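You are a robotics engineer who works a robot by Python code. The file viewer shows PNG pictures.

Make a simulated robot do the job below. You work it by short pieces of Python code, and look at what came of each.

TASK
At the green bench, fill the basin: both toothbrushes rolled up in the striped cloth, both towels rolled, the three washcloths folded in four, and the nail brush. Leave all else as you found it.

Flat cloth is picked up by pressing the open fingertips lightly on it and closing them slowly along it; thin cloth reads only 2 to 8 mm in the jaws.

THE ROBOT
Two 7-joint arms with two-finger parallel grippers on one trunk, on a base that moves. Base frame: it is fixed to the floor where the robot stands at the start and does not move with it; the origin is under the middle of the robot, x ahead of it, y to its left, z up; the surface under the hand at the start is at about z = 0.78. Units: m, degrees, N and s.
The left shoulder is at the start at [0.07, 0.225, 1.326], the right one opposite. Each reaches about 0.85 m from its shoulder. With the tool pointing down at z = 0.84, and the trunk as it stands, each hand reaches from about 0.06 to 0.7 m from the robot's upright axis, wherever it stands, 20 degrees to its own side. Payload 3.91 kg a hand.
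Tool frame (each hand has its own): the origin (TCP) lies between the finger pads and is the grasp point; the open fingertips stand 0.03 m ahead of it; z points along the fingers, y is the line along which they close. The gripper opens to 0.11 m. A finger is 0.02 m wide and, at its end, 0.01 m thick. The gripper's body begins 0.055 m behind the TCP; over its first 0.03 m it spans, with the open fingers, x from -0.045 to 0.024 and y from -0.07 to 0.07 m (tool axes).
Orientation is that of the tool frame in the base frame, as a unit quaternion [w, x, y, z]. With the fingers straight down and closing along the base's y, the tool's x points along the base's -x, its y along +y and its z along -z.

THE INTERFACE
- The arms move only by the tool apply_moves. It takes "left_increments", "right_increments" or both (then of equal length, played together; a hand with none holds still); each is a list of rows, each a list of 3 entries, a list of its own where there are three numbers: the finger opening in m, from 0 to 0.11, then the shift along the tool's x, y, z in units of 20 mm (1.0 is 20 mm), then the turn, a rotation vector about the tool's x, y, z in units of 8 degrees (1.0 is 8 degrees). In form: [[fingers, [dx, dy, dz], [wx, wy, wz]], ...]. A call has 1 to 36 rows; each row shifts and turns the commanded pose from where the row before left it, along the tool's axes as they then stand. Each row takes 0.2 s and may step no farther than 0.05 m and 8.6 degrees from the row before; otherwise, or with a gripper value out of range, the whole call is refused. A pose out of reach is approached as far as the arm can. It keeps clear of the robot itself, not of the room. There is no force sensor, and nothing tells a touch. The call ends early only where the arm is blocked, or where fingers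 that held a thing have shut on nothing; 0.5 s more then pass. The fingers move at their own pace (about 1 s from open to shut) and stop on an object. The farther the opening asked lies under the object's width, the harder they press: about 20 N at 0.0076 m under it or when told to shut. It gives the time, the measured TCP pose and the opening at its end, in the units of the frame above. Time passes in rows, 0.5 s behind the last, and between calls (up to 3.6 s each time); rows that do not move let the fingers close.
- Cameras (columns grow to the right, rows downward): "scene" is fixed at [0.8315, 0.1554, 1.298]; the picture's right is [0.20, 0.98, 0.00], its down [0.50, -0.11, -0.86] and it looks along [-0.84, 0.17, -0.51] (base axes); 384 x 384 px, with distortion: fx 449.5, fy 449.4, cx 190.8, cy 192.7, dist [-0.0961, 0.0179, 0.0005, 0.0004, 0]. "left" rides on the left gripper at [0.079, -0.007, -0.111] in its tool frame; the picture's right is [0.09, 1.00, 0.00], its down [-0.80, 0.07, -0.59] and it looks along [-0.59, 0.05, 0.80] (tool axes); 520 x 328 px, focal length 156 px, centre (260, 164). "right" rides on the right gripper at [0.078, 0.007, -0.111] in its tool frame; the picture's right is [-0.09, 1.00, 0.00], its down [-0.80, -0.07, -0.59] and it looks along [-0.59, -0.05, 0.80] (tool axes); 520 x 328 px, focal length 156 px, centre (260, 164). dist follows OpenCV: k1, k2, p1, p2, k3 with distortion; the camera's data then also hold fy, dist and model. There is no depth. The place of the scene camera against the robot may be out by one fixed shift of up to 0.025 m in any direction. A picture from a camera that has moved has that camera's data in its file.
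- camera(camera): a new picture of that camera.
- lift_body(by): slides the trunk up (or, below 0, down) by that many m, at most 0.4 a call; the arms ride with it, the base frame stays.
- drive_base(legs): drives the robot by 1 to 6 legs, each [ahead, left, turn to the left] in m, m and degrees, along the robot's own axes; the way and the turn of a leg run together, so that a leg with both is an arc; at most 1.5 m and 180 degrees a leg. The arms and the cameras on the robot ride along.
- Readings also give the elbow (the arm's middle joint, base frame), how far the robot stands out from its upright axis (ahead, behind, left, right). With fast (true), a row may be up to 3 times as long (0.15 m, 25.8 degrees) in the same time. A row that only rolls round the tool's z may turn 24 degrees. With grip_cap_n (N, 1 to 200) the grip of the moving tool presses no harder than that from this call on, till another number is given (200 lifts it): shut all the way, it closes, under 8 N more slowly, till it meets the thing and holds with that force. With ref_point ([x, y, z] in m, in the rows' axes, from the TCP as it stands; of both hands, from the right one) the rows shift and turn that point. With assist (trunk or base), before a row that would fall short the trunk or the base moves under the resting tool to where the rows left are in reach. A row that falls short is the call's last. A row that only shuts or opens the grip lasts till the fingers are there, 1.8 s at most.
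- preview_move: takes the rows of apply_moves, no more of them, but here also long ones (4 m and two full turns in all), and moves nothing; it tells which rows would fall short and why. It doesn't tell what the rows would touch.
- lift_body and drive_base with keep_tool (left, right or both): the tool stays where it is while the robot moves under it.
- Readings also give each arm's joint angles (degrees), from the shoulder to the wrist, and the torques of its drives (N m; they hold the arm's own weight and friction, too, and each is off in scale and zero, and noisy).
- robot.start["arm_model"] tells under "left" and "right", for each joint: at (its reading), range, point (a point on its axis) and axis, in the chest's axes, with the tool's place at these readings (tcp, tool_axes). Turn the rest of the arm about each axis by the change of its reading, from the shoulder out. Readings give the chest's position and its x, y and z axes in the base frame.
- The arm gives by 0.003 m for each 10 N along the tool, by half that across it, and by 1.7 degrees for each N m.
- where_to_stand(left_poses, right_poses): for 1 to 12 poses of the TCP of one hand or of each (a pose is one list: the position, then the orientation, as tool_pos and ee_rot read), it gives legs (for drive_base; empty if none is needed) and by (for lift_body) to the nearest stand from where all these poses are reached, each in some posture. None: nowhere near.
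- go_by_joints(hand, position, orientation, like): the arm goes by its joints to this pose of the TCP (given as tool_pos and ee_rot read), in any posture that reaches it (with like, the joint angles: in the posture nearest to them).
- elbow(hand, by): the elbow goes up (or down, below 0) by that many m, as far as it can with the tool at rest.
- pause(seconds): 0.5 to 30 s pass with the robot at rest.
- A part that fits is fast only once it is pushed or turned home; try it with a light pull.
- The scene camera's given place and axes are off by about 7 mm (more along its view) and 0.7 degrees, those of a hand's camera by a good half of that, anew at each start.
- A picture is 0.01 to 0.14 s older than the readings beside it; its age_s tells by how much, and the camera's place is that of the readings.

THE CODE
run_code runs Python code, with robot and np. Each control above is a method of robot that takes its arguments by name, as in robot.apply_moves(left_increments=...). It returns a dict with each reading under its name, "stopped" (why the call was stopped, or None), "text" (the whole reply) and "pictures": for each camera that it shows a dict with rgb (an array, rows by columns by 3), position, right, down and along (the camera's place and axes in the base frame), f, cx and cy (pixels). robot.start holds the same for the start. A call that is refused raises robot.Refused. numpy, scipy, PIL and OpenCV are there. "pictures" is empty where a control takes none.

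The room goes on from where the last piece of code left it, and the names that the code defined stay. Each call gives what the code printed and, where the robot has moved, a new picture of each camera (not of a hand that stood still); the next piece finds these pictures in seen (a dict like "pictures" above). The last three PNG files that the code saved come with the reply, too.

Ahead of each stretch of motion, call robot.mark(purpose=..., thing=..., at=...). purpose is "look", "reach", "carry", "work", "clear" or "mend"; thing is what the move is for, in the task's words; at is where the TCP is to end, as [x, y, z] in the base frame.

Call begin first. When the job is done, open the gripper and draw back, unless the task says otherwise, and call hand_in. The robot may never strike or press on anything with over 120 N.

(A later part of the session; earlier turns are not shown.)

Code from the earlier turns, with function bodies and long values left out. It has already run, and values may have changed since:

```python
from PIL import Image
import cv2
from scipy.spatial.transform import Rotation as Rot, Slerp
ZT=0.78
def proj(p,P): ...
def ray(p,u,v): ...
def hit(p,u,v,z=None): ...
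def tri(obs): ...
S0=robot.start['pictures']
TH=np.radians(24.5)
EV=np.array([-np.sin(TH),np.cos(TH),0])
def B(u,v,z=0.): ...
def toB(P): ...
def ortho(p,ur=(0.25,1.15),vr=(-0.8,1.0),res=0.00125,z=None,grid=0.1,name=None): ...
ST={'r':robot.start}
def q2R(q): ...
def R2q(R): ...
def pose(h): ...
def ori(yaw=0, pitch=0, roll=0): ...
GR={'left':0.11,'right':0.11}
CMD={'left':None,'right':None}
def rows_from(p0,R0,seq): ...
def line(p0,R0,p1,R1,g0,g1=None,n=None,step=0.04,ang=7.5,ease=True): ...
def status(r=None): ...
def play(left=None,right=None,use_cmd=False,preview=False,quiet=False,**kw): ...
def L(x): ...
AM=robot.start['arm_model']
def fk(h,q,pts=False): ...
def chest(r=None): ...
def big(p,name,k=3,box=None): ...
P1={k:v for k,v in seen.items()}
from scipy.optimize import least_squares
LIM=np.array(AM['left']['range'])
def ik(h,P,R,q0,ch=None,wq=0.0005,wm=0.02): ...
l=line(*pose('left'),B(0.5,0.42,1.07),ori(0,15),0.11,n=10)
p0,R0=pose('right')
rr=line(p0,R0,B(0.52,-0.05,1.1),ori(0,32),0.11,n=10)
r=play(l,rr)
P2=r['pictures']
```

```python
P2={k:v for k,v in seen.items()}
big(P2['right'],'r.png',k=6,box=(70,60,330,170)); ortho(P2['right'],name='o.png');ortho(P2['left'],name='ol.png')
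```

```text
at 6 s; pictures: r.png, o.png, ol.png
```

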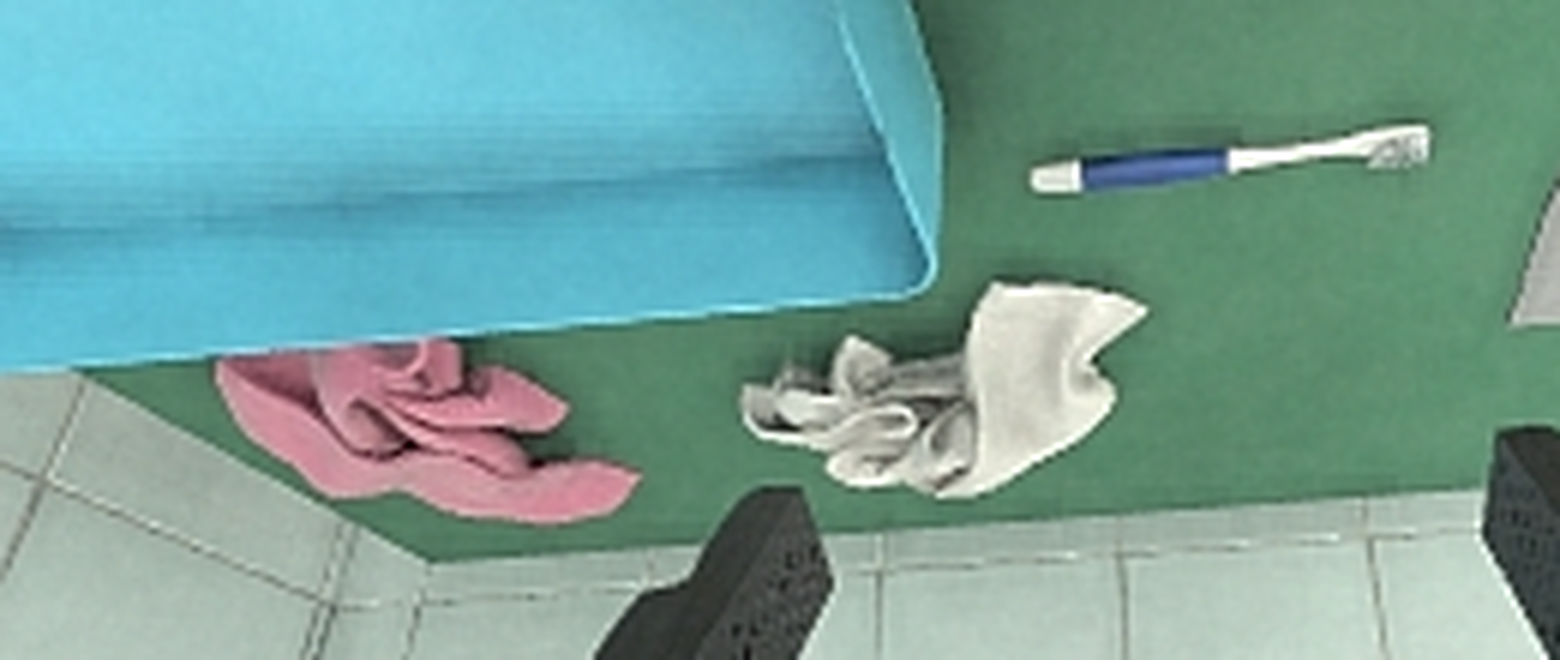

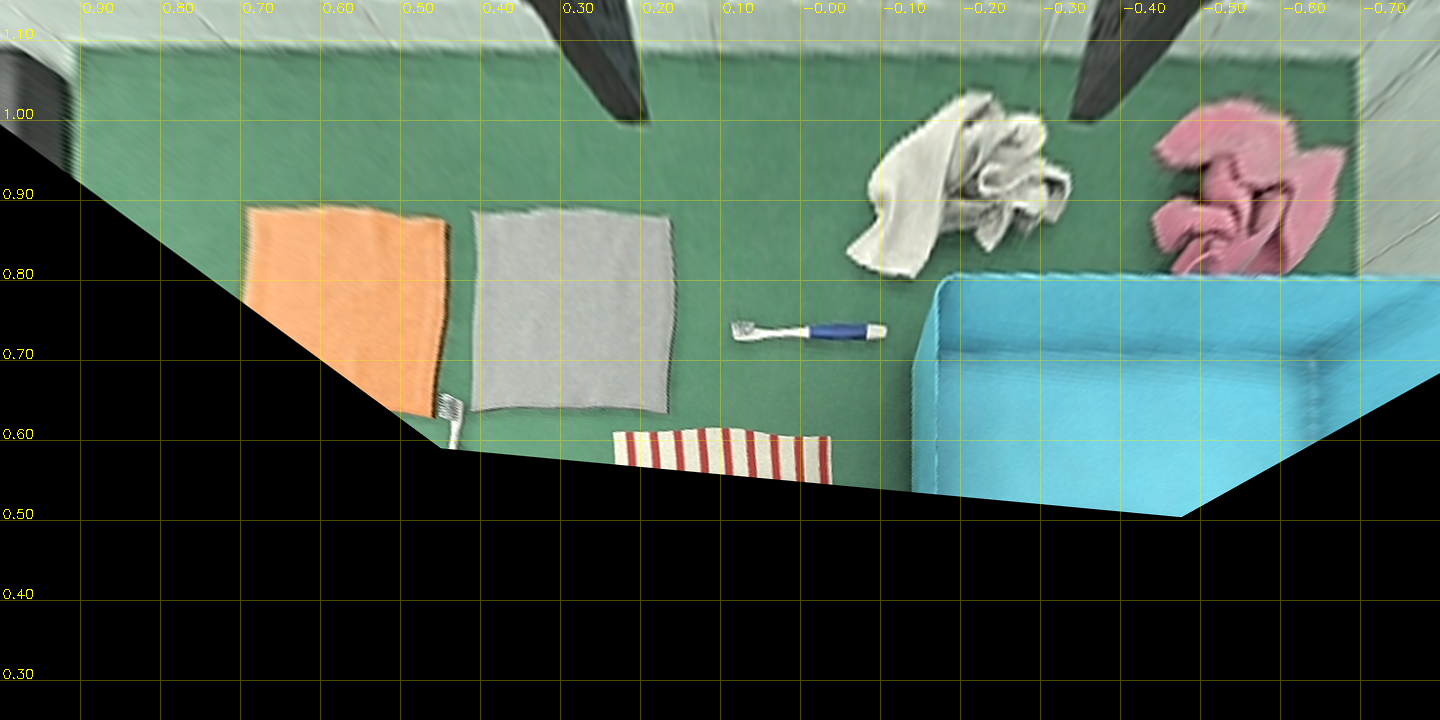

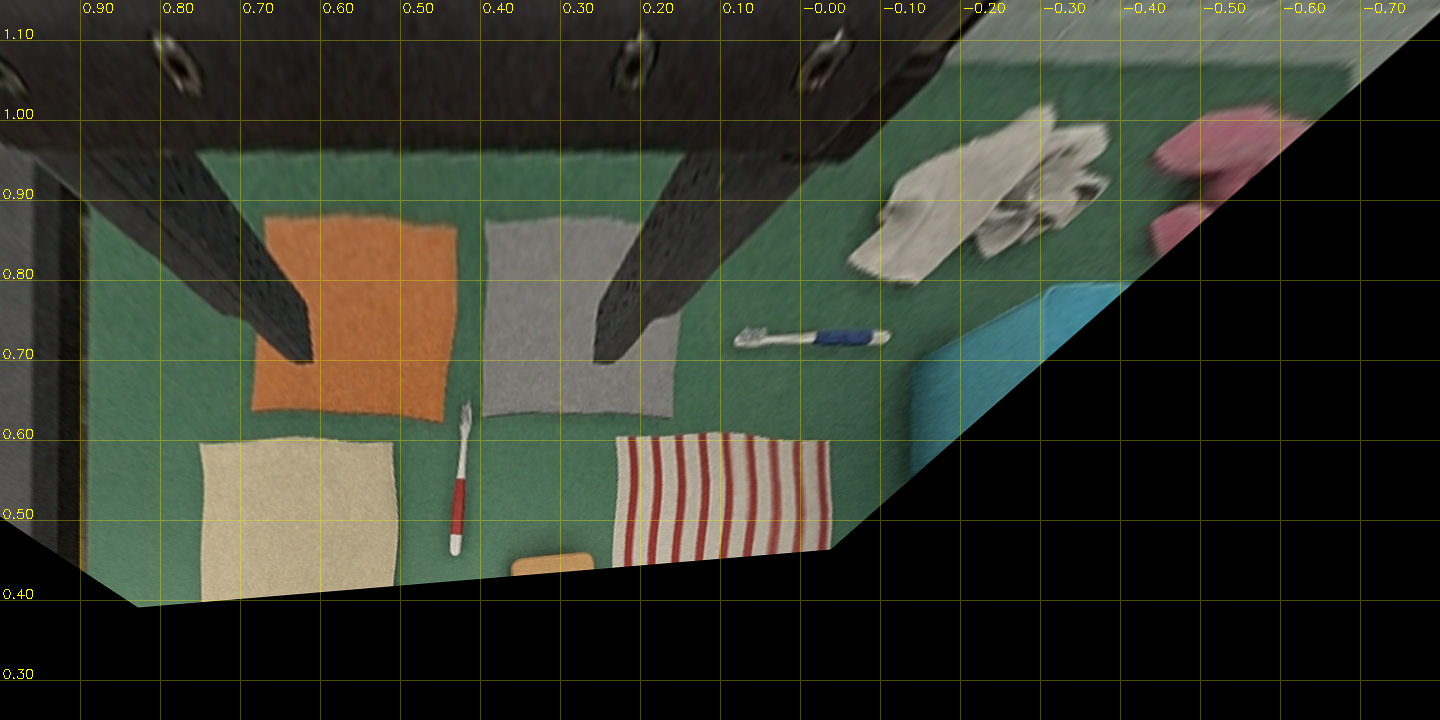

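```python
def corners_sub(p,pts): return pts
# table height by stereo between hand cameras
def T(*obs):
    X,e=tri(list(obs)); print(toB(X).round(4),e); return X
T((P2['right'],262.7,37.5),(P2['left'],70,82),(S0['right'],976/3,542/3),(P1['left'],243/3,608/3))
T((P2['right'],394.5,26),(P2['left'],185,94),(S0['right'],1380/3,399/3),(S0['left'],782/3,526/3))
T((S0['right'],870/3,256/3),(S0['left'],261/3,349/3),(P1['right'],612/3,317/3),(P1['left'],26/3,359/3))
T((S0['left'],641/3,186/3),(P1['right'],1072/3,282/3),(P1['left'],462/3,398/3))
# basin rim far-left corner
T((P2['right'],70+925/6,60+288/6),(P1['left'],90/3,750/3),(P2['left'],33,135))
T((P1['right'],335/3,418/3),(S0['right'],690/3,442/3))
for nm,p,pts in (('start',S0['scene'],[(220/3,680/3),(278/3,955/3),(20/3,700/3),(105/3,1030/3)]),('turned',P1['scene'],[(52,200),(78,322),(0,200),(20,345)])):
    for u,v in pts:
        d=ray(p,u,v); print(nm,[ (hit(p,u,v,z)[:2].round(3)) for z in (0.9,0.7,0.5)])
for u in (0.75,0.9,1.0):
    print(robot.where_to_stand(right_poses=[L(B(u,-0.2,0.81))+R2q(ori())])['text'])
big(seen['scene'],'s.png')
```

```text
[ 0.6035 -0.0366  0.7818] [array([ 0.2, -0.6]), array([0.4, 1.5]), array([-1. , -2.1]), array([-0.7,  1.3])]
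[0.6066 0.2333 0.7851] [array([ 0.2, -1.2]), array([-0.2,  1.5]), array([-0.5, -2.7]), array([0.2, 1.6])]
[ 0.3622 -0.0292  0.779 ] [array([-1.7, -1.7]), array([0. , 1.9]), array([ 1.1, -1.8]), array([1.3, 1.9])]
[0.365  0.2412 0.7822] [array([-0.1,  0.9]), array([ 0.2, -2.7]), array([0.7, 1.7])]
[ 0.7038 -0.1476  0.8673] [array([-0.5, -1.2]), array([0.7, 0.6]), array([-0.6,  0.5])]
[ 0.3768 -0.145   0.8716] [array([0.2, 0.6]), array([-0.3, -0.5])]
start [array([0.245, 0.093]), array([-0.049,  0.062]), array([-0.344,  0.031])]
start [array([0.442, 0.118]), array([0.246, 0.099]), array([0.05 , 0.081])]
start [array([ 0.243, -0.007]), array([-0.053, -0.089]), array([-0.349, -0.171])]
start [array([0.468, 0.053]), array([0.285, 0.001]), array([ 0.102, -0.05 ])]
turned [array([0.158, 0.056]), array([-0.18 ,  0.006]), array([-0.518, -0.044])]
turned [array([0.444, 0.101]), array([0.25 , 0.073]), array([0.055, 0.046])]
turned [array([ 0.14 , -0.033]), array([-0.208, -0.127]), array([-0.555, -0.221])]
turned [array([0.467, 0.036]), array([ 0.284, -0.023]), array([ 0.101, -0.083])]
legs: [[0.225, 0.075, 0.0]]
by: -0.1
legs: [[0.3, 0.0, 0.0], [0.0, 0.0, 15.0]]
by: -0.1
legs: [[0.3, 0.0, 0.0], [0.0, 0.0, 30.0]]
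by: -0.2
at 6 s; pictures: scene, s.png
```

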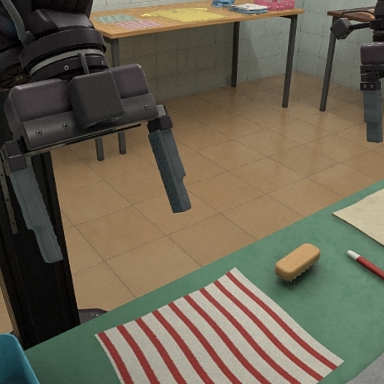

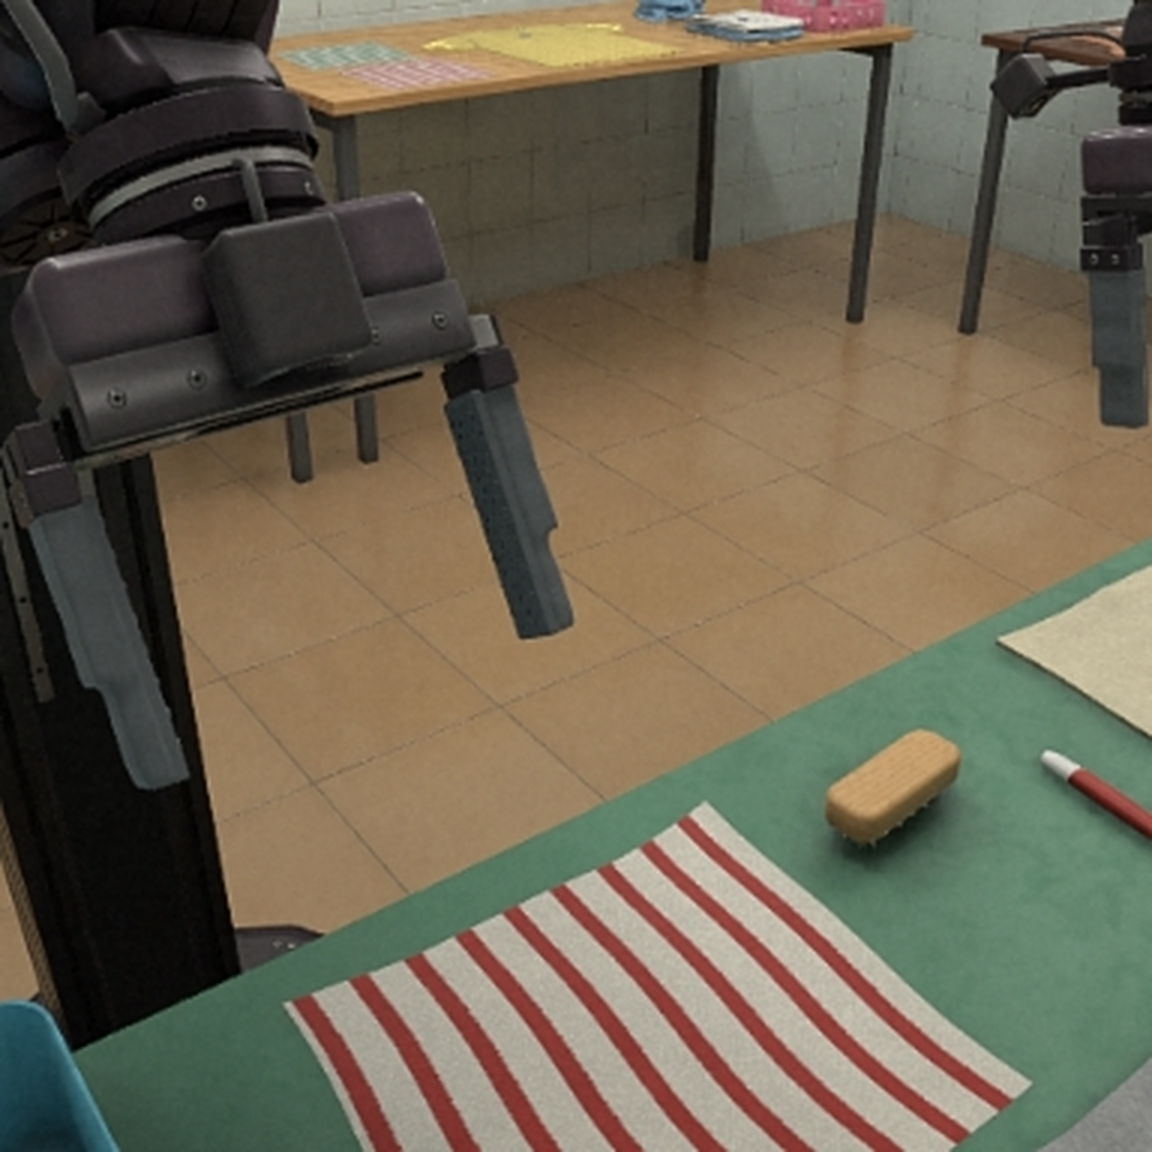

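```python
def green(im):
    f=im.astype(np.float32)+8
    g=(f[...,1]-f[...,0])/(f[...,1]+f[...,0])
    return g
# gripper masks (open)
GM={}
m=np.zeros((328,520),np.uint8); cv2.fillPoly(m,[np.array([[0,328],[40,328],[50,285],[112,195],[145,165],[192,120],[209,120],[210,145],[195,168],[322,177],[309,150],[314,130],[328,130],[355,152],[382,182],[408,218],[466,292],[466,328]])],1); GM['left']=m
m=np.zeros((328,520),np.uint8); cv2.fillPoly(m,[np.array([[52,328],[112,240],[125,205],[145,192],[195,137],[209,137],[213,158],[198,193],[332,185],[313,148],[316,127],[333,127],[355,146],[395,182],[418,222],[490,328]])],1); GM['right']=m
PICS=[('left',S0['left']),('left',P1['left']),('left',P2['left']),('right',S0['right']),('right',P1['right']),('right',P2['right']),('scene',S0['scene'])]
C0=[(0.363,-0.028),(0.365,0.24),(0.604,-0.036),(0.606,0.233),(0.365,0.515),(0.365,0.755),(0.598,0.512),(0.597,0.752),(0.627,0.45),(0.637,0.688),(0.87,0.435),(0.885,0.68),(0.63,0.163),(0.633,0.403),(0.875,0.158),(0.88,0.40)]
tiles=[];OBS=[]
for ci,(u,v) in enumerate(C0):
    row=[]
    for pi,(c,p) in enumerate(PICS):
        vv=v-0.022 if c=='scene' else v; uu=u+0.008 if c=='scene' else u
        im=ortho(p,(uu-0.03,uu+0.03-1e-6),(vv-0.03,vv+0.03-1e-6),res=0.0006,grid=0)
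        row.append(cv2.copyMakeBorder(im[:100,:100],1,1,1,1,0))
    tiles.append(np.vstack(row))
Image.fromarray(np.hstack(tiles)).save('t.png')
```

```text
at 6 s; pictures: t.png
```

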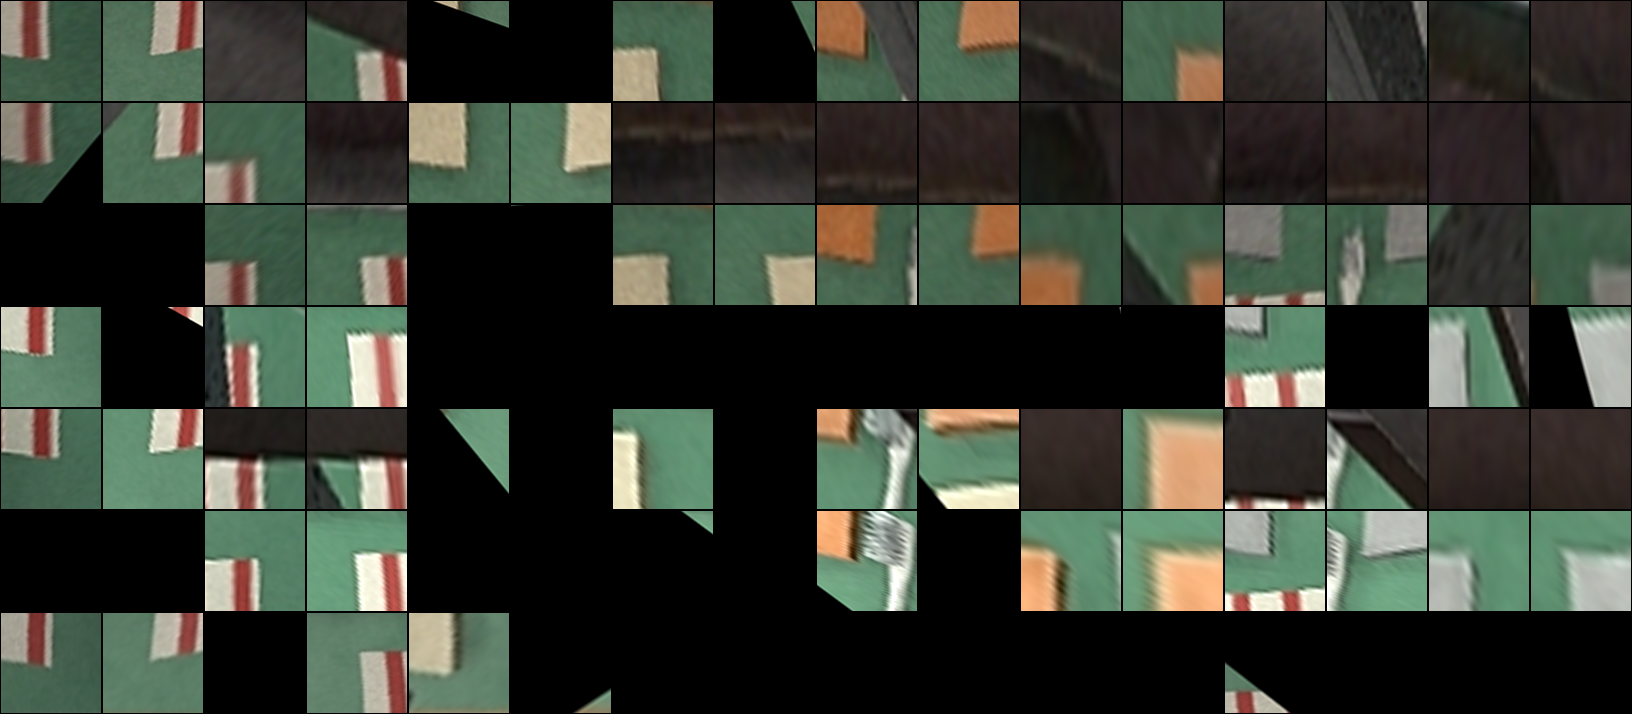

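```python
pk={0:{0:(49,58),1:(151,55),3:(357,53),6:(658,48),8:(865,57),9:(959,48),11:(1177,55)},
1:{0:(52,163),1:(154,158),2:(255,159),4:(466,168),5:(565,171)},
2:{2:(255,263),3:(362,257),6:(667,256),7:(766,256),8:(873,263),9:(973,253),10:(1079,260),11:(1187,263),12:(1281,258),13:(1386,259),15:(1591,262)},
3:{0:(52,355),2:(258,343),3:(348,334),12:(1263,334),14:(1465,323)},
4:{0:(59,457),1:(150,452),6:(638,433),8:(853,441),9:(926,430),11:(1148,420)},
5:{2:(258,560),3:(355,553),8:(853,559),10:(1056,548),11:(1154,549),12:(1272,554),13:(1364,555),14:(1470,556),15:(1564,553)},
6:{0:(51,666),1:(151,659),3:(360,652),4:(454,673)}}
OBS=[]
for pi,d in pk.items():
    c,p=PICS[pi]
    for ci,(x,y) in d.items():
        u,v=C0[ci]
        if c=='scene': v-=0.022;u+=0.008
        uu=u+0.03-(y-pi*102-1.5)*0.0006; vv=v+0.03-(x-ci*102-1.5)*0.0006
        OBS.append((pi,ci,proj(p,B(uu,vv,ZT))))
def corr(p,x):
    M=np.array([p['right'],p['down'],p['along']]).T
    M2=M@Rot.from_rotvec(x[:3]).as_matrix(); q=dict(p)
    q['right'],q['down'],q['along']=M2.T; q['position']=p['position']+M@x[3:6]; q['f']=p['f']*(1+x[6]); q['fixed']=True
    if 'fy' in p: q['fy']=p['fy']*(1+x[6])
    return q
def unpack(x): return dict(left=x[:7],right=x[7:14],scene=x[14:21]),x[21],x[22:25],x[25:].reshape(-1,2)
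def res(x):
    cc,z,b,pts=unpack(x); out=[]
    for pi,ci,uv in OBS:
        c,p=PICS[pi]; P=B(*pts[ci],z+(0.001 if ci>3 else 0))
        if pi in (0,3): P=Rot.from_euler('z',b[2]).apply(P)+[b[0],b[1],0]
        out+=list((proj(corr(p,cc[c]),P)-uv)/0.4)
    for c in ('left','right'): out+=list(cc[c]/np.array([0.007]*3+[0.003]*3+[0.003]))
    out+=list(cc['scene']/np.array([0.01]*3+[0.018]*3+[0.002])); out+=list(b/[0.001,0.001,0.002]); out.append((z-0.782)/0.006)
    return np.array(out)
x0=np.r_[np.zeros(21),0.782,np.zeros(3),np.array(C0).ravel()]
s=least_squares(res,x0,x_scale=0.01); CC,zc,b,PT=unpack(s.x)
print({k:v.round(4) for k,v in CC.items()},zc,b.round(4)); print(PT.round(4)); print(np.sqrt(np.mean(s.fun[:2*len(OBS)]**2))*0.4)
print(np.sqrt(np.diag(np.linalg.inv(s.jac.T@s.jac)))[:25].round(4))
def fx(c,p): return p if p.get('fixed') else corr(p,CC[c])
```

```text
{'left': array([-0.0014, -0.0031,  0.0021, -0.0021,  0.0055,  0.0008, -0.0006]), 'right': array([-0.0024, -0.0089, -0.0011,  0.0011, -0.0031,  0.0014,  0.0019]), 'scene': array([-0.0025,  0.0023, -0.0016,  0.007 , -0.0119,  0.0196,  0.0001])} 0.7833901677602645 [-0.0002  0.0007  0.0014]
[[ 0.3615 -0.0312]
 [ 0.3671  0.2364]
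 [ 0.6032 -0.04  ]
 [ 0.61    0.2263]
 [ 0.3608  0.5083]
 [ 0.36    0.7485]
 [ 0.6032  0.5077]
 [ 0.6024  0.7491]
 [ 0.6277  0.4437]
 [ 0.643   0.6849]
 [ 0.8715  0.4274]
 [ 0.8866  0.6678]
 [ 0.6319  0.1583]
 [ 0.6352  0.3961]
 [ 0.8721  0.154 ]
 [ 0.8777  0.3929]]
0.24432142623882896
[0.003  0.0015 0.0017 0.002  0.0016 0.0014 0.0027 0.0029 0.002  0.0017
 0.0018 0.0013 0.0015 0.0026 0.0042 0.0051 0.0033 0.0045 0.0034 0.0032
 0.002  0.002  0.0008 0.0007 0.001 ]
at 6 s; pictures: none, as the robot has not moved
```

```python
ZT=0.783
def tilt(h,th,yaw=None):
    yaw=(-90 if h=='left' else 90) if yaw is None else yaw
    return Rot.from_rotvec(-np.radians(th)*EV)*ori(yaw)
def chest_at(u,v,dz=0,head=0):
    return B(u,v,1.3255+dz)+B(0.003,0.003), Rot.from_euler('z',TH+np.radians(head)).as_matrix()
QS={'left':[[0,50,-40,90,-30,-50,0],[-30,90,20,100,-50,0,30],[20,20,-30,90,-10,-80,-60]],'right':[[0,50,-40,90,30,-50,0],[-30,90,-20,100,50,0,-30],[20,20,30,90,10,-80,60],[20,20,-30,90,10,-80,90]]}
def best(h,P,R,ch):
    o=[ik(h,P,R,q,ch) for q in QS[h]]; o.sort(key=lambda t:(t[1]>0.002 or t[2]>1,-t[3])); return o[0]
for bu,dz in ((0.12,0),(0.2,0),(0.2,-0.08),(0.2,0.06)):
    print('base',bu,dz)
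    for u in (0.40,0.58):
        s=''
        for th in (-55,-35,0,35,55):
            tip=B(u,0.098+0.07,0.79); R=tilt('left',th); P=tip-R.apply([0,0,0.025])
            q,e,a,m=best('left',P,R,chest_at(bu,0.098,dz)); s+=f' {th}: '+(f'm{m:.0f}' if e<0.002 and a<1 else 'X')+str(q.round(0).astype(int).tolist())
        print(u,s)
```

```text
base 0.12 0
0.4  -55: m0[68, -9, -147, 47, -65, 65, 54] -35: m18[70, 11, -122, 76, -66, 21, 65] 0: m28[-19, 13, -34, 110, -1, -87, -53] 35: m28[-24, 22, -59, 109, 56, -40, -82] 55: m28[-31, 19, -57, 99, 56, -9, -79]
0.58  -55: X[50, -13, 4, 7, 0, -104, -77] -35: m12[44, -11, 4, 19, -35, -100, -46] 0: m22[68, 17, -106, 72, -62, -14, 55] 35: m49[9, 26, -61, 95, 21, -59, -44] 55: m38[-3, 18, -58, 88, 46, -29, -67]
base 0.2 0
0.4  -55: m17[65, 4, -129, 68, -67, 41, 61] -35: m20[65, 18, -119, 91, -64, 10, 73] 0: m28[-21, 24, -37, 116, -42, -83, -5] 35: m23[-35, 23, -62, 111, 61, -29, -84] 55: m23[-40, 19, -60, 98, 61, 1, -77]
0.58  -55: m3[41, -13, 8, 15, -18, -112, -60] -35: m15[72, -4, -132, 45, -69, 42, 51] 0: m25[-6, 3, -28, 96, 7, -90, -69] 35: m41[-2, 27, -65, 103, 43, -56, -62] 55: m33[-18, 18, -55, 95, 51, -20, -76]
base 0.2 -0.08
0.4  -55: m19[77, 12, -127, 87, -65, 42, 72] -35: m21[78, 21, -120, 106, -63, 15, 83] 0: m14[-13, 33, -61, 130, 32, -97, -56] 35: m13[38, 31, -113, 128, -50, -102, 69] 55: m18[-45, 24, -63, 115, 66, -1, -89]
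0.58  -55: X[79, -10, -147, 44, -76, 72, 43] -35: m17[85, 4, -130, 67, -67, 42, 60] 0: m20[83, 23, -116, 103, -64, -12, 79] 35: m27[21, 38, -87, 117, 47, -74, -48] 55: m30[-23, 17, -52, 112, 54, -25, -90]
base 0.2 0.06
0.4  -55: m12[55, -5, -135, 46, -69, 46, 51] -35: m19[56, 14, -116, 76, -65, 7, 63] 0: m41[-3, 31, -57, 103, -43, -70, 13] 35: m27[-28, 23, -66, 97, 57, -29, -71] 55: m26[-35, 14, -58, 83, 58, 4, -69]
0.58  -55: X[42, -13, 2, 7, 0, -99, -77] -35: m14[32, -9, 1, 25, -57, -95, -25] 0: m32[5, 9, -30, 80, -48, -75, -14] 35: m49[6, 28, -74, 91, 35, -51, -44] 55: m35[-13, 15, -58, 80, 49, -15, -66]
at 6 s; pictures: none, as the robot has not moved
```

```python
a=ortho(fx('left',P2['left']),(0.42,0.8),(-0.15,0.5),res=0.0005,z=0.791,grid=0.05,name='a.png')
b=ortho(fx('right',P2['right']),(0.42,0.8),(-0.15,0.5),res=0.0005,z=0.791,grid=0.05,name='b.png')
b=ortho(fx('right',P1['right']),(0.32,0.7),(-0.15,0.5),res=0.0005,z=0.791,grid=0.05,name='c.png')
```

```text
at 6 s; pictures: a.png, b.png, c.png
```

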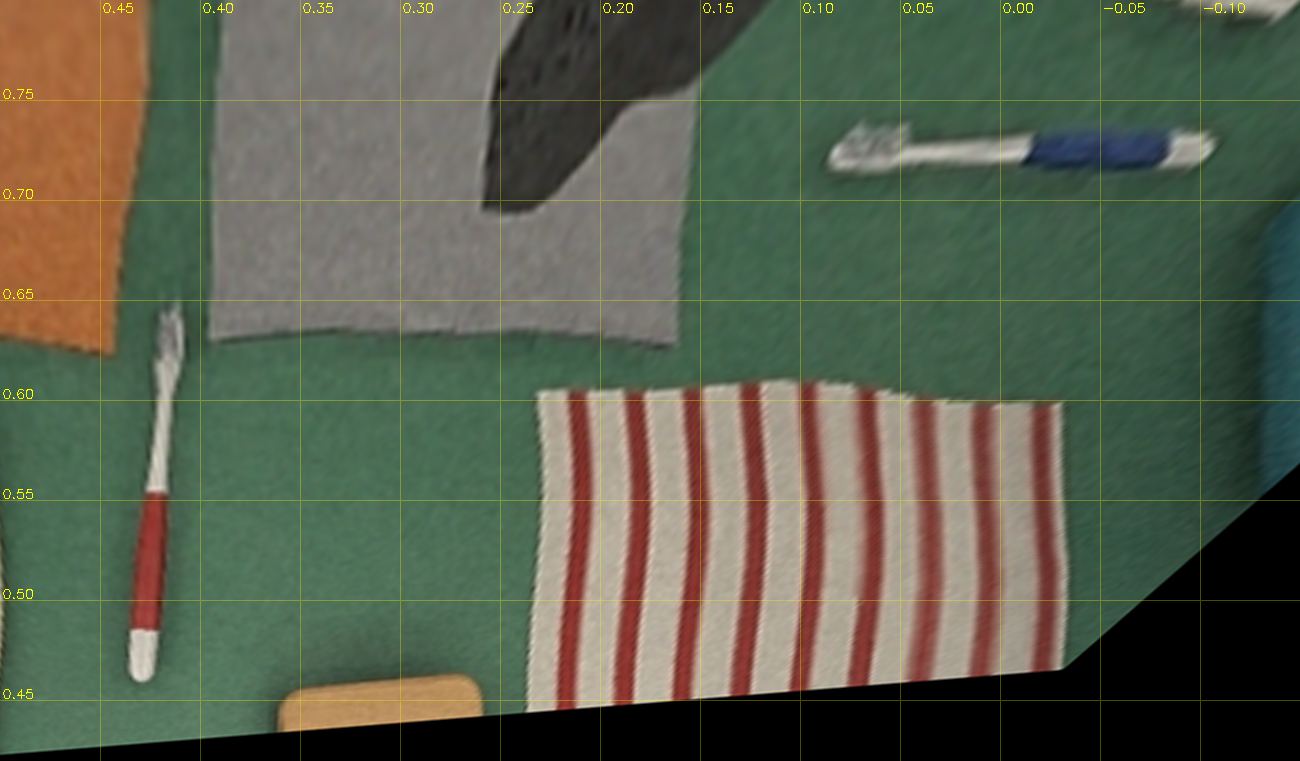

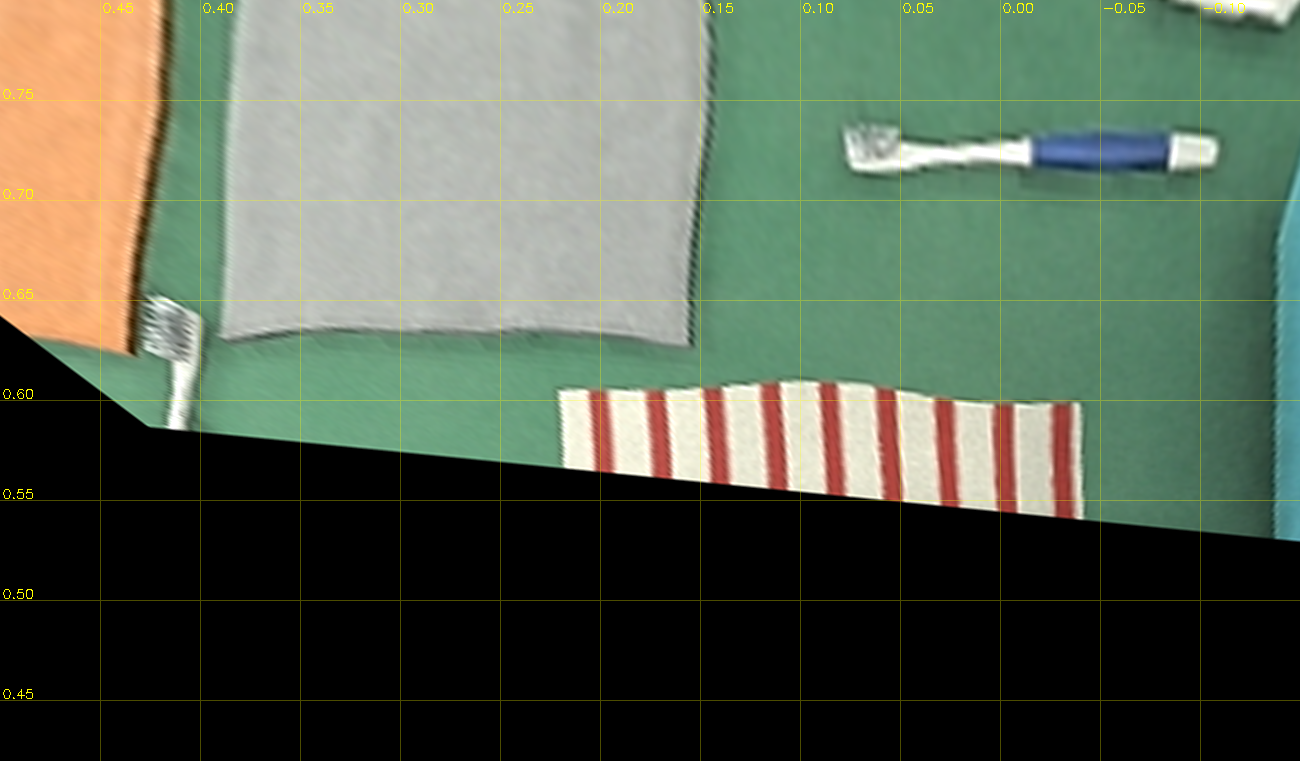

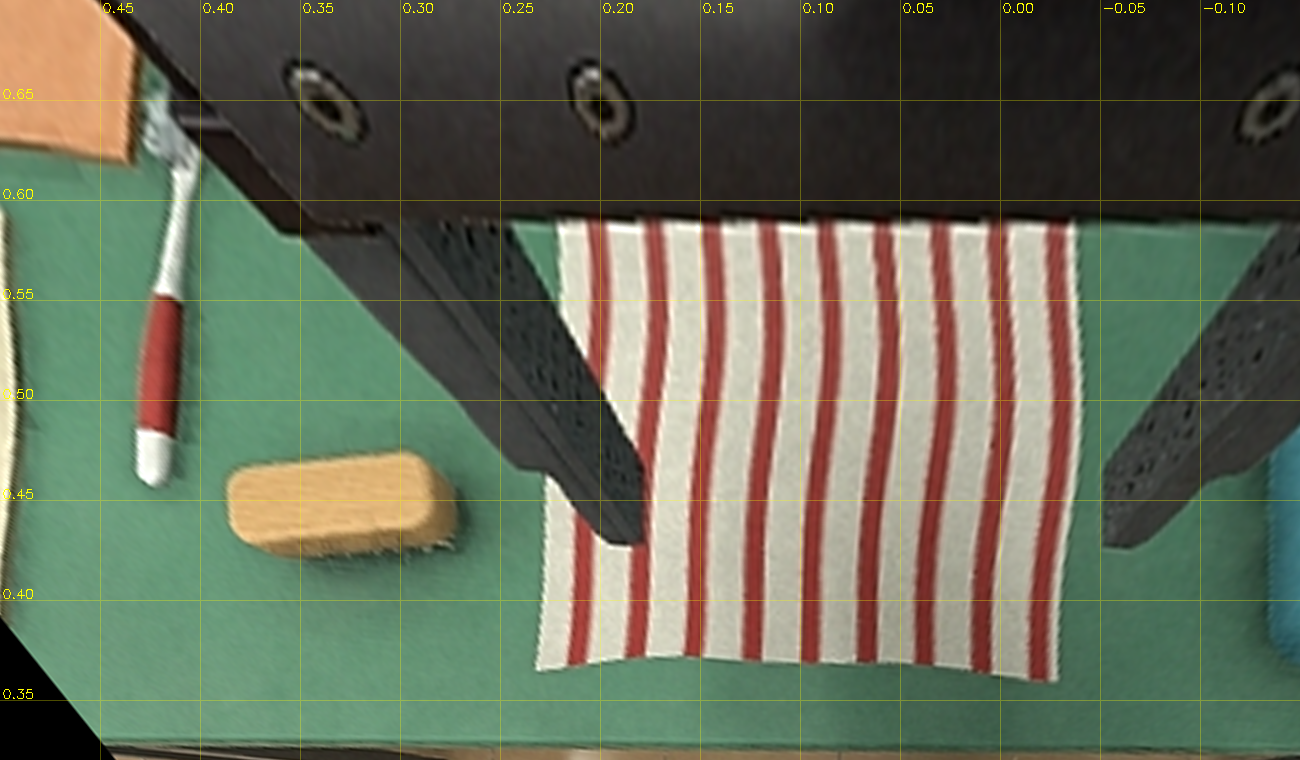

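```python
def base():
    x=ST['r']['robot x, y, heading']; b=toB([x[0],x[1],0]); return b[0],b[1],x[2]-np.degrees(TH)
def drive_to(u,v,head=0,**kw):
    bu,bv,h=base(); a=np.radians(h); du,dv=u-bu,v-bv
    r=robot.drive_base(legs=[[float(du*np.cos(a)+dv*np.sin(a)),float(-du*np.sin(a)+dv*np.cos(a)),float(head-h)]],**kw); ST['r']=r
    CMD['left']=CMD['right']=None; status(); return r
def ok(left=None,right=None,use_cmd=False):
    seqs={h:list(s) for h,s in (('left',left),('right',right)) if s}
    n=max(len(s) for s in seqs.values())
    for s in seqs.values(): s+= [s[-1]]*(n-len(s))
    st={h:(CMD[h] if use_cmd and CMD[h] is not None else pose(h)) for h in seqs}
    k=int(np.ceil(n/36))
    idx=sorted(set(list(range(k-1,n,k))+[n-1]))[-36:]
    rows={h:rows_from(*st[h],[seqs[h][i] for i in idx]) for h in seqs}
    t=robot.preview_move(**{h+'_increments':rows[h] for h in rows})['text']
    good='every row is in reach' in t
    if not good: print('PREVIEW:',t)
    return good
def go(left=None,right=None,use_cmd=False,**kw):
    if not ok(left,right,use_cmd): raise Exception('not in reach')
    r=play(left,right,use_cmd,**kw)
    if r['stopped']: raise Exception('stopped: '+str(r['stopped']))
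    return r
robot.mark(purpose='reach',thing='blue toothbrush',at=L(B(0.724,-0.04,0.815)))
r=drive_to(0.2,0.1,keep_tool='left'); print(r['text'])
l=line(*pose('left'),B(0.527,0.4225,0.87),ori(-4.6),0.045,n=16)
rr=line(*pose('right'),B(0.724,-0.04,0.87),ori(90),0.045,n=16)
go(l,rr)
```

```text
left uvz [0.4955 0.4176 1.072 ] z-axis [ 0.26 -0.   -0.97] y-axis [0.01 1.   0.  ] w 0.1099 j [-57.1, 80.9, 60.9, 139.1, -84.5, -10.8, 130.2]
right uvz [0.6709 0.0226 1.1005] z-axis [ 0.53 -0.   -0.85] y-axis [ 0.  1. -0.] w 0.1099 j [25.1, 10.7, -39.5, 115.0, 16.2, -103.3, 24.6]
t 9.8 base uv [0.152 0.08 ] head -0.4 chest z 1.3252 stopped None
time: 9.8
left_tool_pos: [0.2777, 0.5855, 1.072]
left_ee_rot: [0.128, -0.207, 0.969, 0.028]
left_width: 0.1099
left_joint angles: [-57.1, 80.9, 60.9, 139.1, -84.5, -10.8, 130.2]
left_joint torques: [5.14, 5.19, 5.64, -0.21, 0.41, -0.11, -0.04]
left_elbow: [-0.061, 0.632, 1.301]
right_tool_pos: [0.6011, 0.2988, 1.1005]
right_ee_rot: [0.27, -0.203, 0.94, 0.057]
right_width: 0.1099
right_joint angles: [25.1, 10.7, -39.5, 115.0, 16.2, -103.3, 24.6]
right_joint torques: [13.48, -3.34, 3.13, 6.83, 0.12, 0.52, 0.0]
right_elbow: [0.409, -0.026, 1.063]
trunk travel left (down, up): [-0.82, 0.12]
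robot x, y, heading: [0.1055, 0.1355, 24.1]
stands out: [0.54, 0.26, 0.6, 0.34]
chest position: [0.1102, 0.1362, 1.3252]
chest axes: [[0.913, 0.408, -0.0027], [-0.408, 0.913, -0.0013], [0.0019, 0.0023, 1.0]]
cut short: leg 1
PREVIEW: right hand would fall short: row 5, 6, 7, 8, 9, 10, 11, 12, 13, 14, 15, 16 (row 5: the arm would meet the robot's body; short by 0.017 m and 7.0 degrees; another posture of the arm reaches the last pose; with assist the robot looks for a place from which the rows are in reach)
Traceback (most recent call last):
  File "code15", line 29, in <module>
    go(l,rr)
    ~~^^^^^^
  File "code15", line 21, in go
    if not ok(left,right,use_cmd): raise Exception('not in reach')
                                   ^^^^^^^^^^^^^^^^^^^^^^^^^^^^^^^
Exception: not in reach
at 10 s; pictures: scene, right
```

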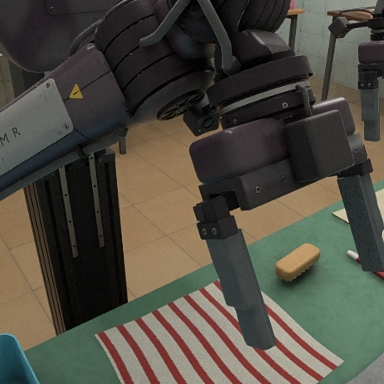

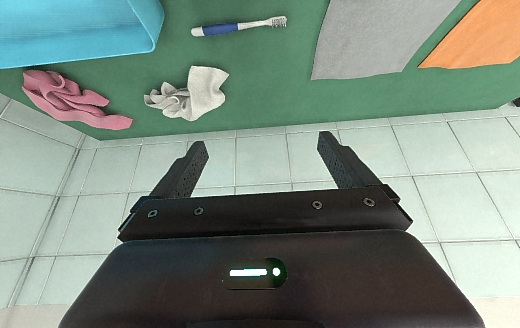

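```python
def curve(keys,n=None,step=0.04,ang=7.5,ease=True):
    # keys: list of (P,R,g); smooth pass through (Catmull-Rom-like by PCHIP) with arc-length timing
    from scipy.interpolate import PchipInterpolator
    P=np.array([k[0] for k in keys]); Rs=Rot.concatenate([k[1] for k in keys]); G=np.array([k[2] for k in keys])
    d=[max(np.linalg.norm(P[i+1]-P[i])/step,np.degrees((Rs[i].inv()*Rs[i+1]).magnitude())/ang,1e-3) for i in range(len(keys)-1)]
    s=np.r_[0,np.cumsum(d)]; f=PchipInterpolator(s,toB(P)); sl=Slerp(s,Rs)
    if n is None: n=max(1,int(np.ceil(s[-1]*(1.25 if ease else 1.05))))
    out=[]
    for i in range(1,n+1):
        t=i/n
        if ease: t=0.6*t+0.4*(3*t*t-2*t**3)
        t=min(t*s[-1],s[-1]); out.append((B(*f(t)),sl(t),float(np.interp(t,s,G))))
    return out
def here(h): return (*pose(h),GR[h])
for mid in ((B(0.72,-0.02,0.95),ori(0,20)),(B(0.72,-0.02,0.95),ori(20,20)),(B(0.724,-0.03,0.92),ori(30,10))):
    rr=curve([here('right'),(*mid,0.06),(B(0.724,-0.04,0.87),ori(90),0.045)])
    print(len(rr),ok(None,rr))
print(ok(l))
for q0 in QS['right']:
    print(ik('right',B(0.724,-0.04,0.815),ori(90),q0))
```

```text
21 True
18 True
17 True
True
(array([ 38.53625599,   2.33499194, -20.76709039,  42.4607562 ,
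       -52.53179736, -71.67928966, -24.14783208]), np.float64(3.1212400349836336e-06), np.float64(0.001118030257673432), np.float64(25.334991944912154))
(array([ 49.16681489,   5.66042807, -42.6293893 ,  33.68616056,
       -65.30233957, -52.04303522,  -2.76032308]), np.float64(4.147134277399221e-05), np.float64(0.005063422653131335), np.float64(18.697660430103426))
(array([ 66.76369723, -23.        , 101.47144505,  26.56153755,
        63.14230045,   8.0584683 , 172.        ]), np.float64(0.005106737123432457), np.float64(1.7548537197332144), np.float64(3.552713678800501e-15))
(array([ 38.5797372 ,   2.35433547, -20.83403086,  42.41575435,
       -52.61511298, -71.61629934, -24.03977177]), np.float64(3.1073772898668567e-06), np.float64(0.0011172880348071955), np.float64(25.354335466829383))
at 10 s; pictures: scene
```

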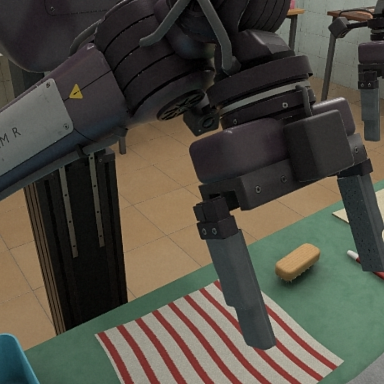

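```python
rr=curve([here('right'),(B(0.722,-0.03,0.93),ori(30,12),0.07),(B(0.724,-0.04,0.86),ori(90),0.045)],n=17)
l=curve([here('left'),(B(0.527,0.4225,0.86),ori(-4.6),0.045)],n=17)
go(l,rr)
```

```text
PREVIEW: left hand would fall short: row 17 (row 17: joint 1, 2 at its end (1 is at the shoulder); short by 0.005 m and 0.0 degrees; another posture of the arm reaches the last pose; with assist the robot looks for a place from which the rows are in reach)
Traceback (most recent call last):
  File "code17", line 4, in <module>
    go(l,rr)
    ~~^^^^^^
  File "code15", line 21, in go
    if not ok(left,right,use_cmd): raise Exception('not in reach')
                                   ^^^^^^^^^^^^^^^^^^^^^^^^^^^^^^^
Exception: not in reach
at 10 s; pictures: scene
```

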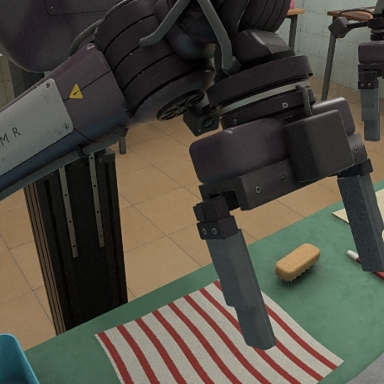

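```python
for q0 in QS['left']:
    q,e,a,m=ik('left',B(0.527,0.4225,0.89),ori(-4.6),q0); c,C=chest(); print(q.round(0),round(e,4),round(m),toB(c+C@fk('left',q,True)[2][3]).round(3))
for q0 in QS['left']:
    q,e,a,m=ik('left',B(0.527,0.14,0.815),ori(-90),q0); c,C=chest(); print(q.round(0),round(e,4),round(m),toB(c+C@fk('left',q,True)[2][3]).round(3))
```

```text
[ 65.  73. -95. 106. -64. -15. 116.] 0.0 20 [0.323 0.58  1.279]
[ 65.  73. -95. 106. -64. -15. 116.] 0.0 20 [0.323 0.58  1.28 ]
[ -10.    3.   13.  111.   27. -103.  -43.] 0.0 12 [0.191 0.322 1.028]
[  66.   23. -108.   91.  -62.  -23.   67.] 0.0 22 [0.483 0.396 1.204]
[  66.   23. -108.   91.  -62.  -23.   67.] 0.0 22 [0.483 0.396 1.203]
[ -6.   3. -29.  97.   8. -90. -69.] 0.0 25 [0.209 0.308 1.025]
at 10 s; pictures: none, as the robot has not moved
```

```python
def joints_to(h,P,R,like=None):
    kw={} if like is None else dict(like=L(like))
    r=robot.go_by_joints(hand=h,position=L(P),orientation=R2q(R),**kw); ST['r']=r; CMD[h]=None; status(); return r
robot.mark(purpose='reach',thing='red toothbrush',at=L(B(0.527,0.4225,0.815)))
joints_to('left',B(0.527,0.4225,0.93),ori(-4.6),[60,75,-90,110,-64,-15,116])
robot.mark(purpose='reach',thing='both toothbrushes',at=L(B(0.724,-0.04,0.815)))
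rr=curve([here('right'),(B(0.722,-0.03,0.93),ori(30,12),0.07),(B(0.724,-0.04,0.86),ori(90),0.045)],n=17)
l=curve([here('left'),(B(0.527,0.4225,0.86),ori(-4.6),0.045)],n=17)
go(l,rr)
```

```text
left uvz [0.5267 0.4217 0.9302] z-axis [ 0. -0. -1.] y-axis [ 0.08  1.   -0.  ] w 0.1099 j [61.5, 76.3, -83.7, 112.0, -72.0, -14.1, 119.0]
right uvz [0.6713 0.023  1.1004] z-axis [ 0.53 -0.   -0.85] y-axis [ 0.  1. -0.] w 0.1099 j [25.2, 10.7, -39.6, 115.1, 16.2, -103.3, 24.7]
t 14.3 base uv [0.152 0.08 ] head -0.4 chest z 1.3251 stopped None
left uvz [0.5267 0.4235 0.86  ] z-axis [-0.01  0.   -1.  ] y-axis [0.08 1.   0.  ] w 0.0451 j [54.4, 71.0, -87.0, 103.1, -61.9, -17.6, 113.3]
right uvz [ 0.7237 -0.0396  0.8609] z-axis [ 0. -0. -1.] y-axis [-1.  0. -0.] w 0.0462 j [28.2, -3.9, -7.0, 61.9, -33.2, -90.2, -49.2]
t 18.9 base uv [0.152 0.08 ] head -0.4 chest z 1.325 stopped None
at 19 s; pictures: scene, right, left
```

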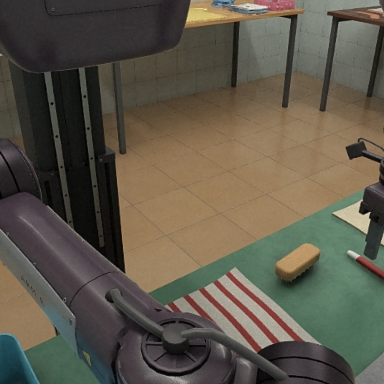

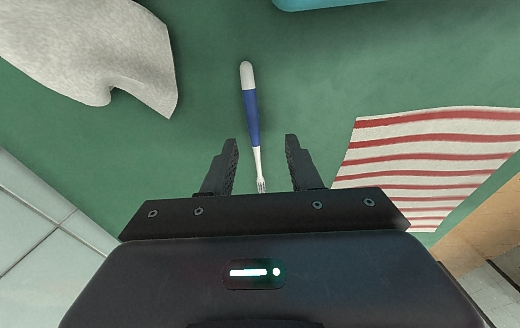

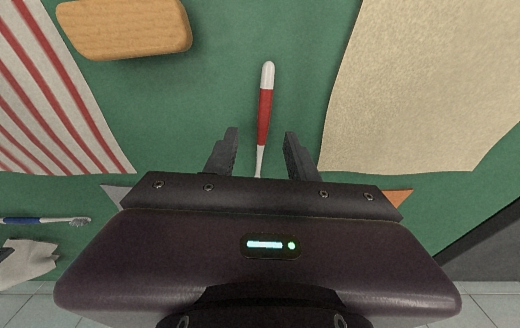

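```python
def snap(): return {c:fx(c,p) for c,p in seen.items()}
P3=snap()
def hb(p,u,v,z=None): return toB(hit(p,u,v,z)).round(4)
print(hb(P3['right'],246.5,61,0.791),hb(P3['right'],248.5,89.5,0.797),hb(P3['right'],255.5,146,0.795),hb(P3['right'],261,190,0.79))
print(hb(P3['left'],269,61,0.791),hb(P3['left'],266,89,0.797),hb(P3['left'],261.5,145,0.795))
def fing(h,p,g=None,name=None,k=3):
    im=cv2.resize(p['rgb'],None,fx=k,fy=k,interpolation=cv2.INTER_CUBIC); P,R=pose(h); w=ST['r'][h+'_width']
    for s in (-1,1):
        for x in (-0.01,0.01):
            for y in (0,0.01):
                uv=proj(p,P+R.apply([x,s*(w/2+y),0.03])); cv2.circle(im,(int((uv[0]+.5)*k),int((uv[1]+.5)*k)),2,(255,255,0),-1)
    Image.fromarray(im[200:700,500:1100]).resize((1200,1000)).save(name)
fing('left',P3['left'],name='a.png');fing('right',P3['right'],name='b.png')
```

```text
[ 0.7311 -0.1111  0.791 ] [ 0.7321 -0.0872  0.797 ] [ 0.7325 -0.0201  0.795 ] [0.7331 0.0655 0.79  ]
[0.4612 0.4305 0.791 ] [0.4851 0.428  0.797 ] [0.5523 0.424  0.795 ]
at 19 s; pictures: a.png, b.png
```

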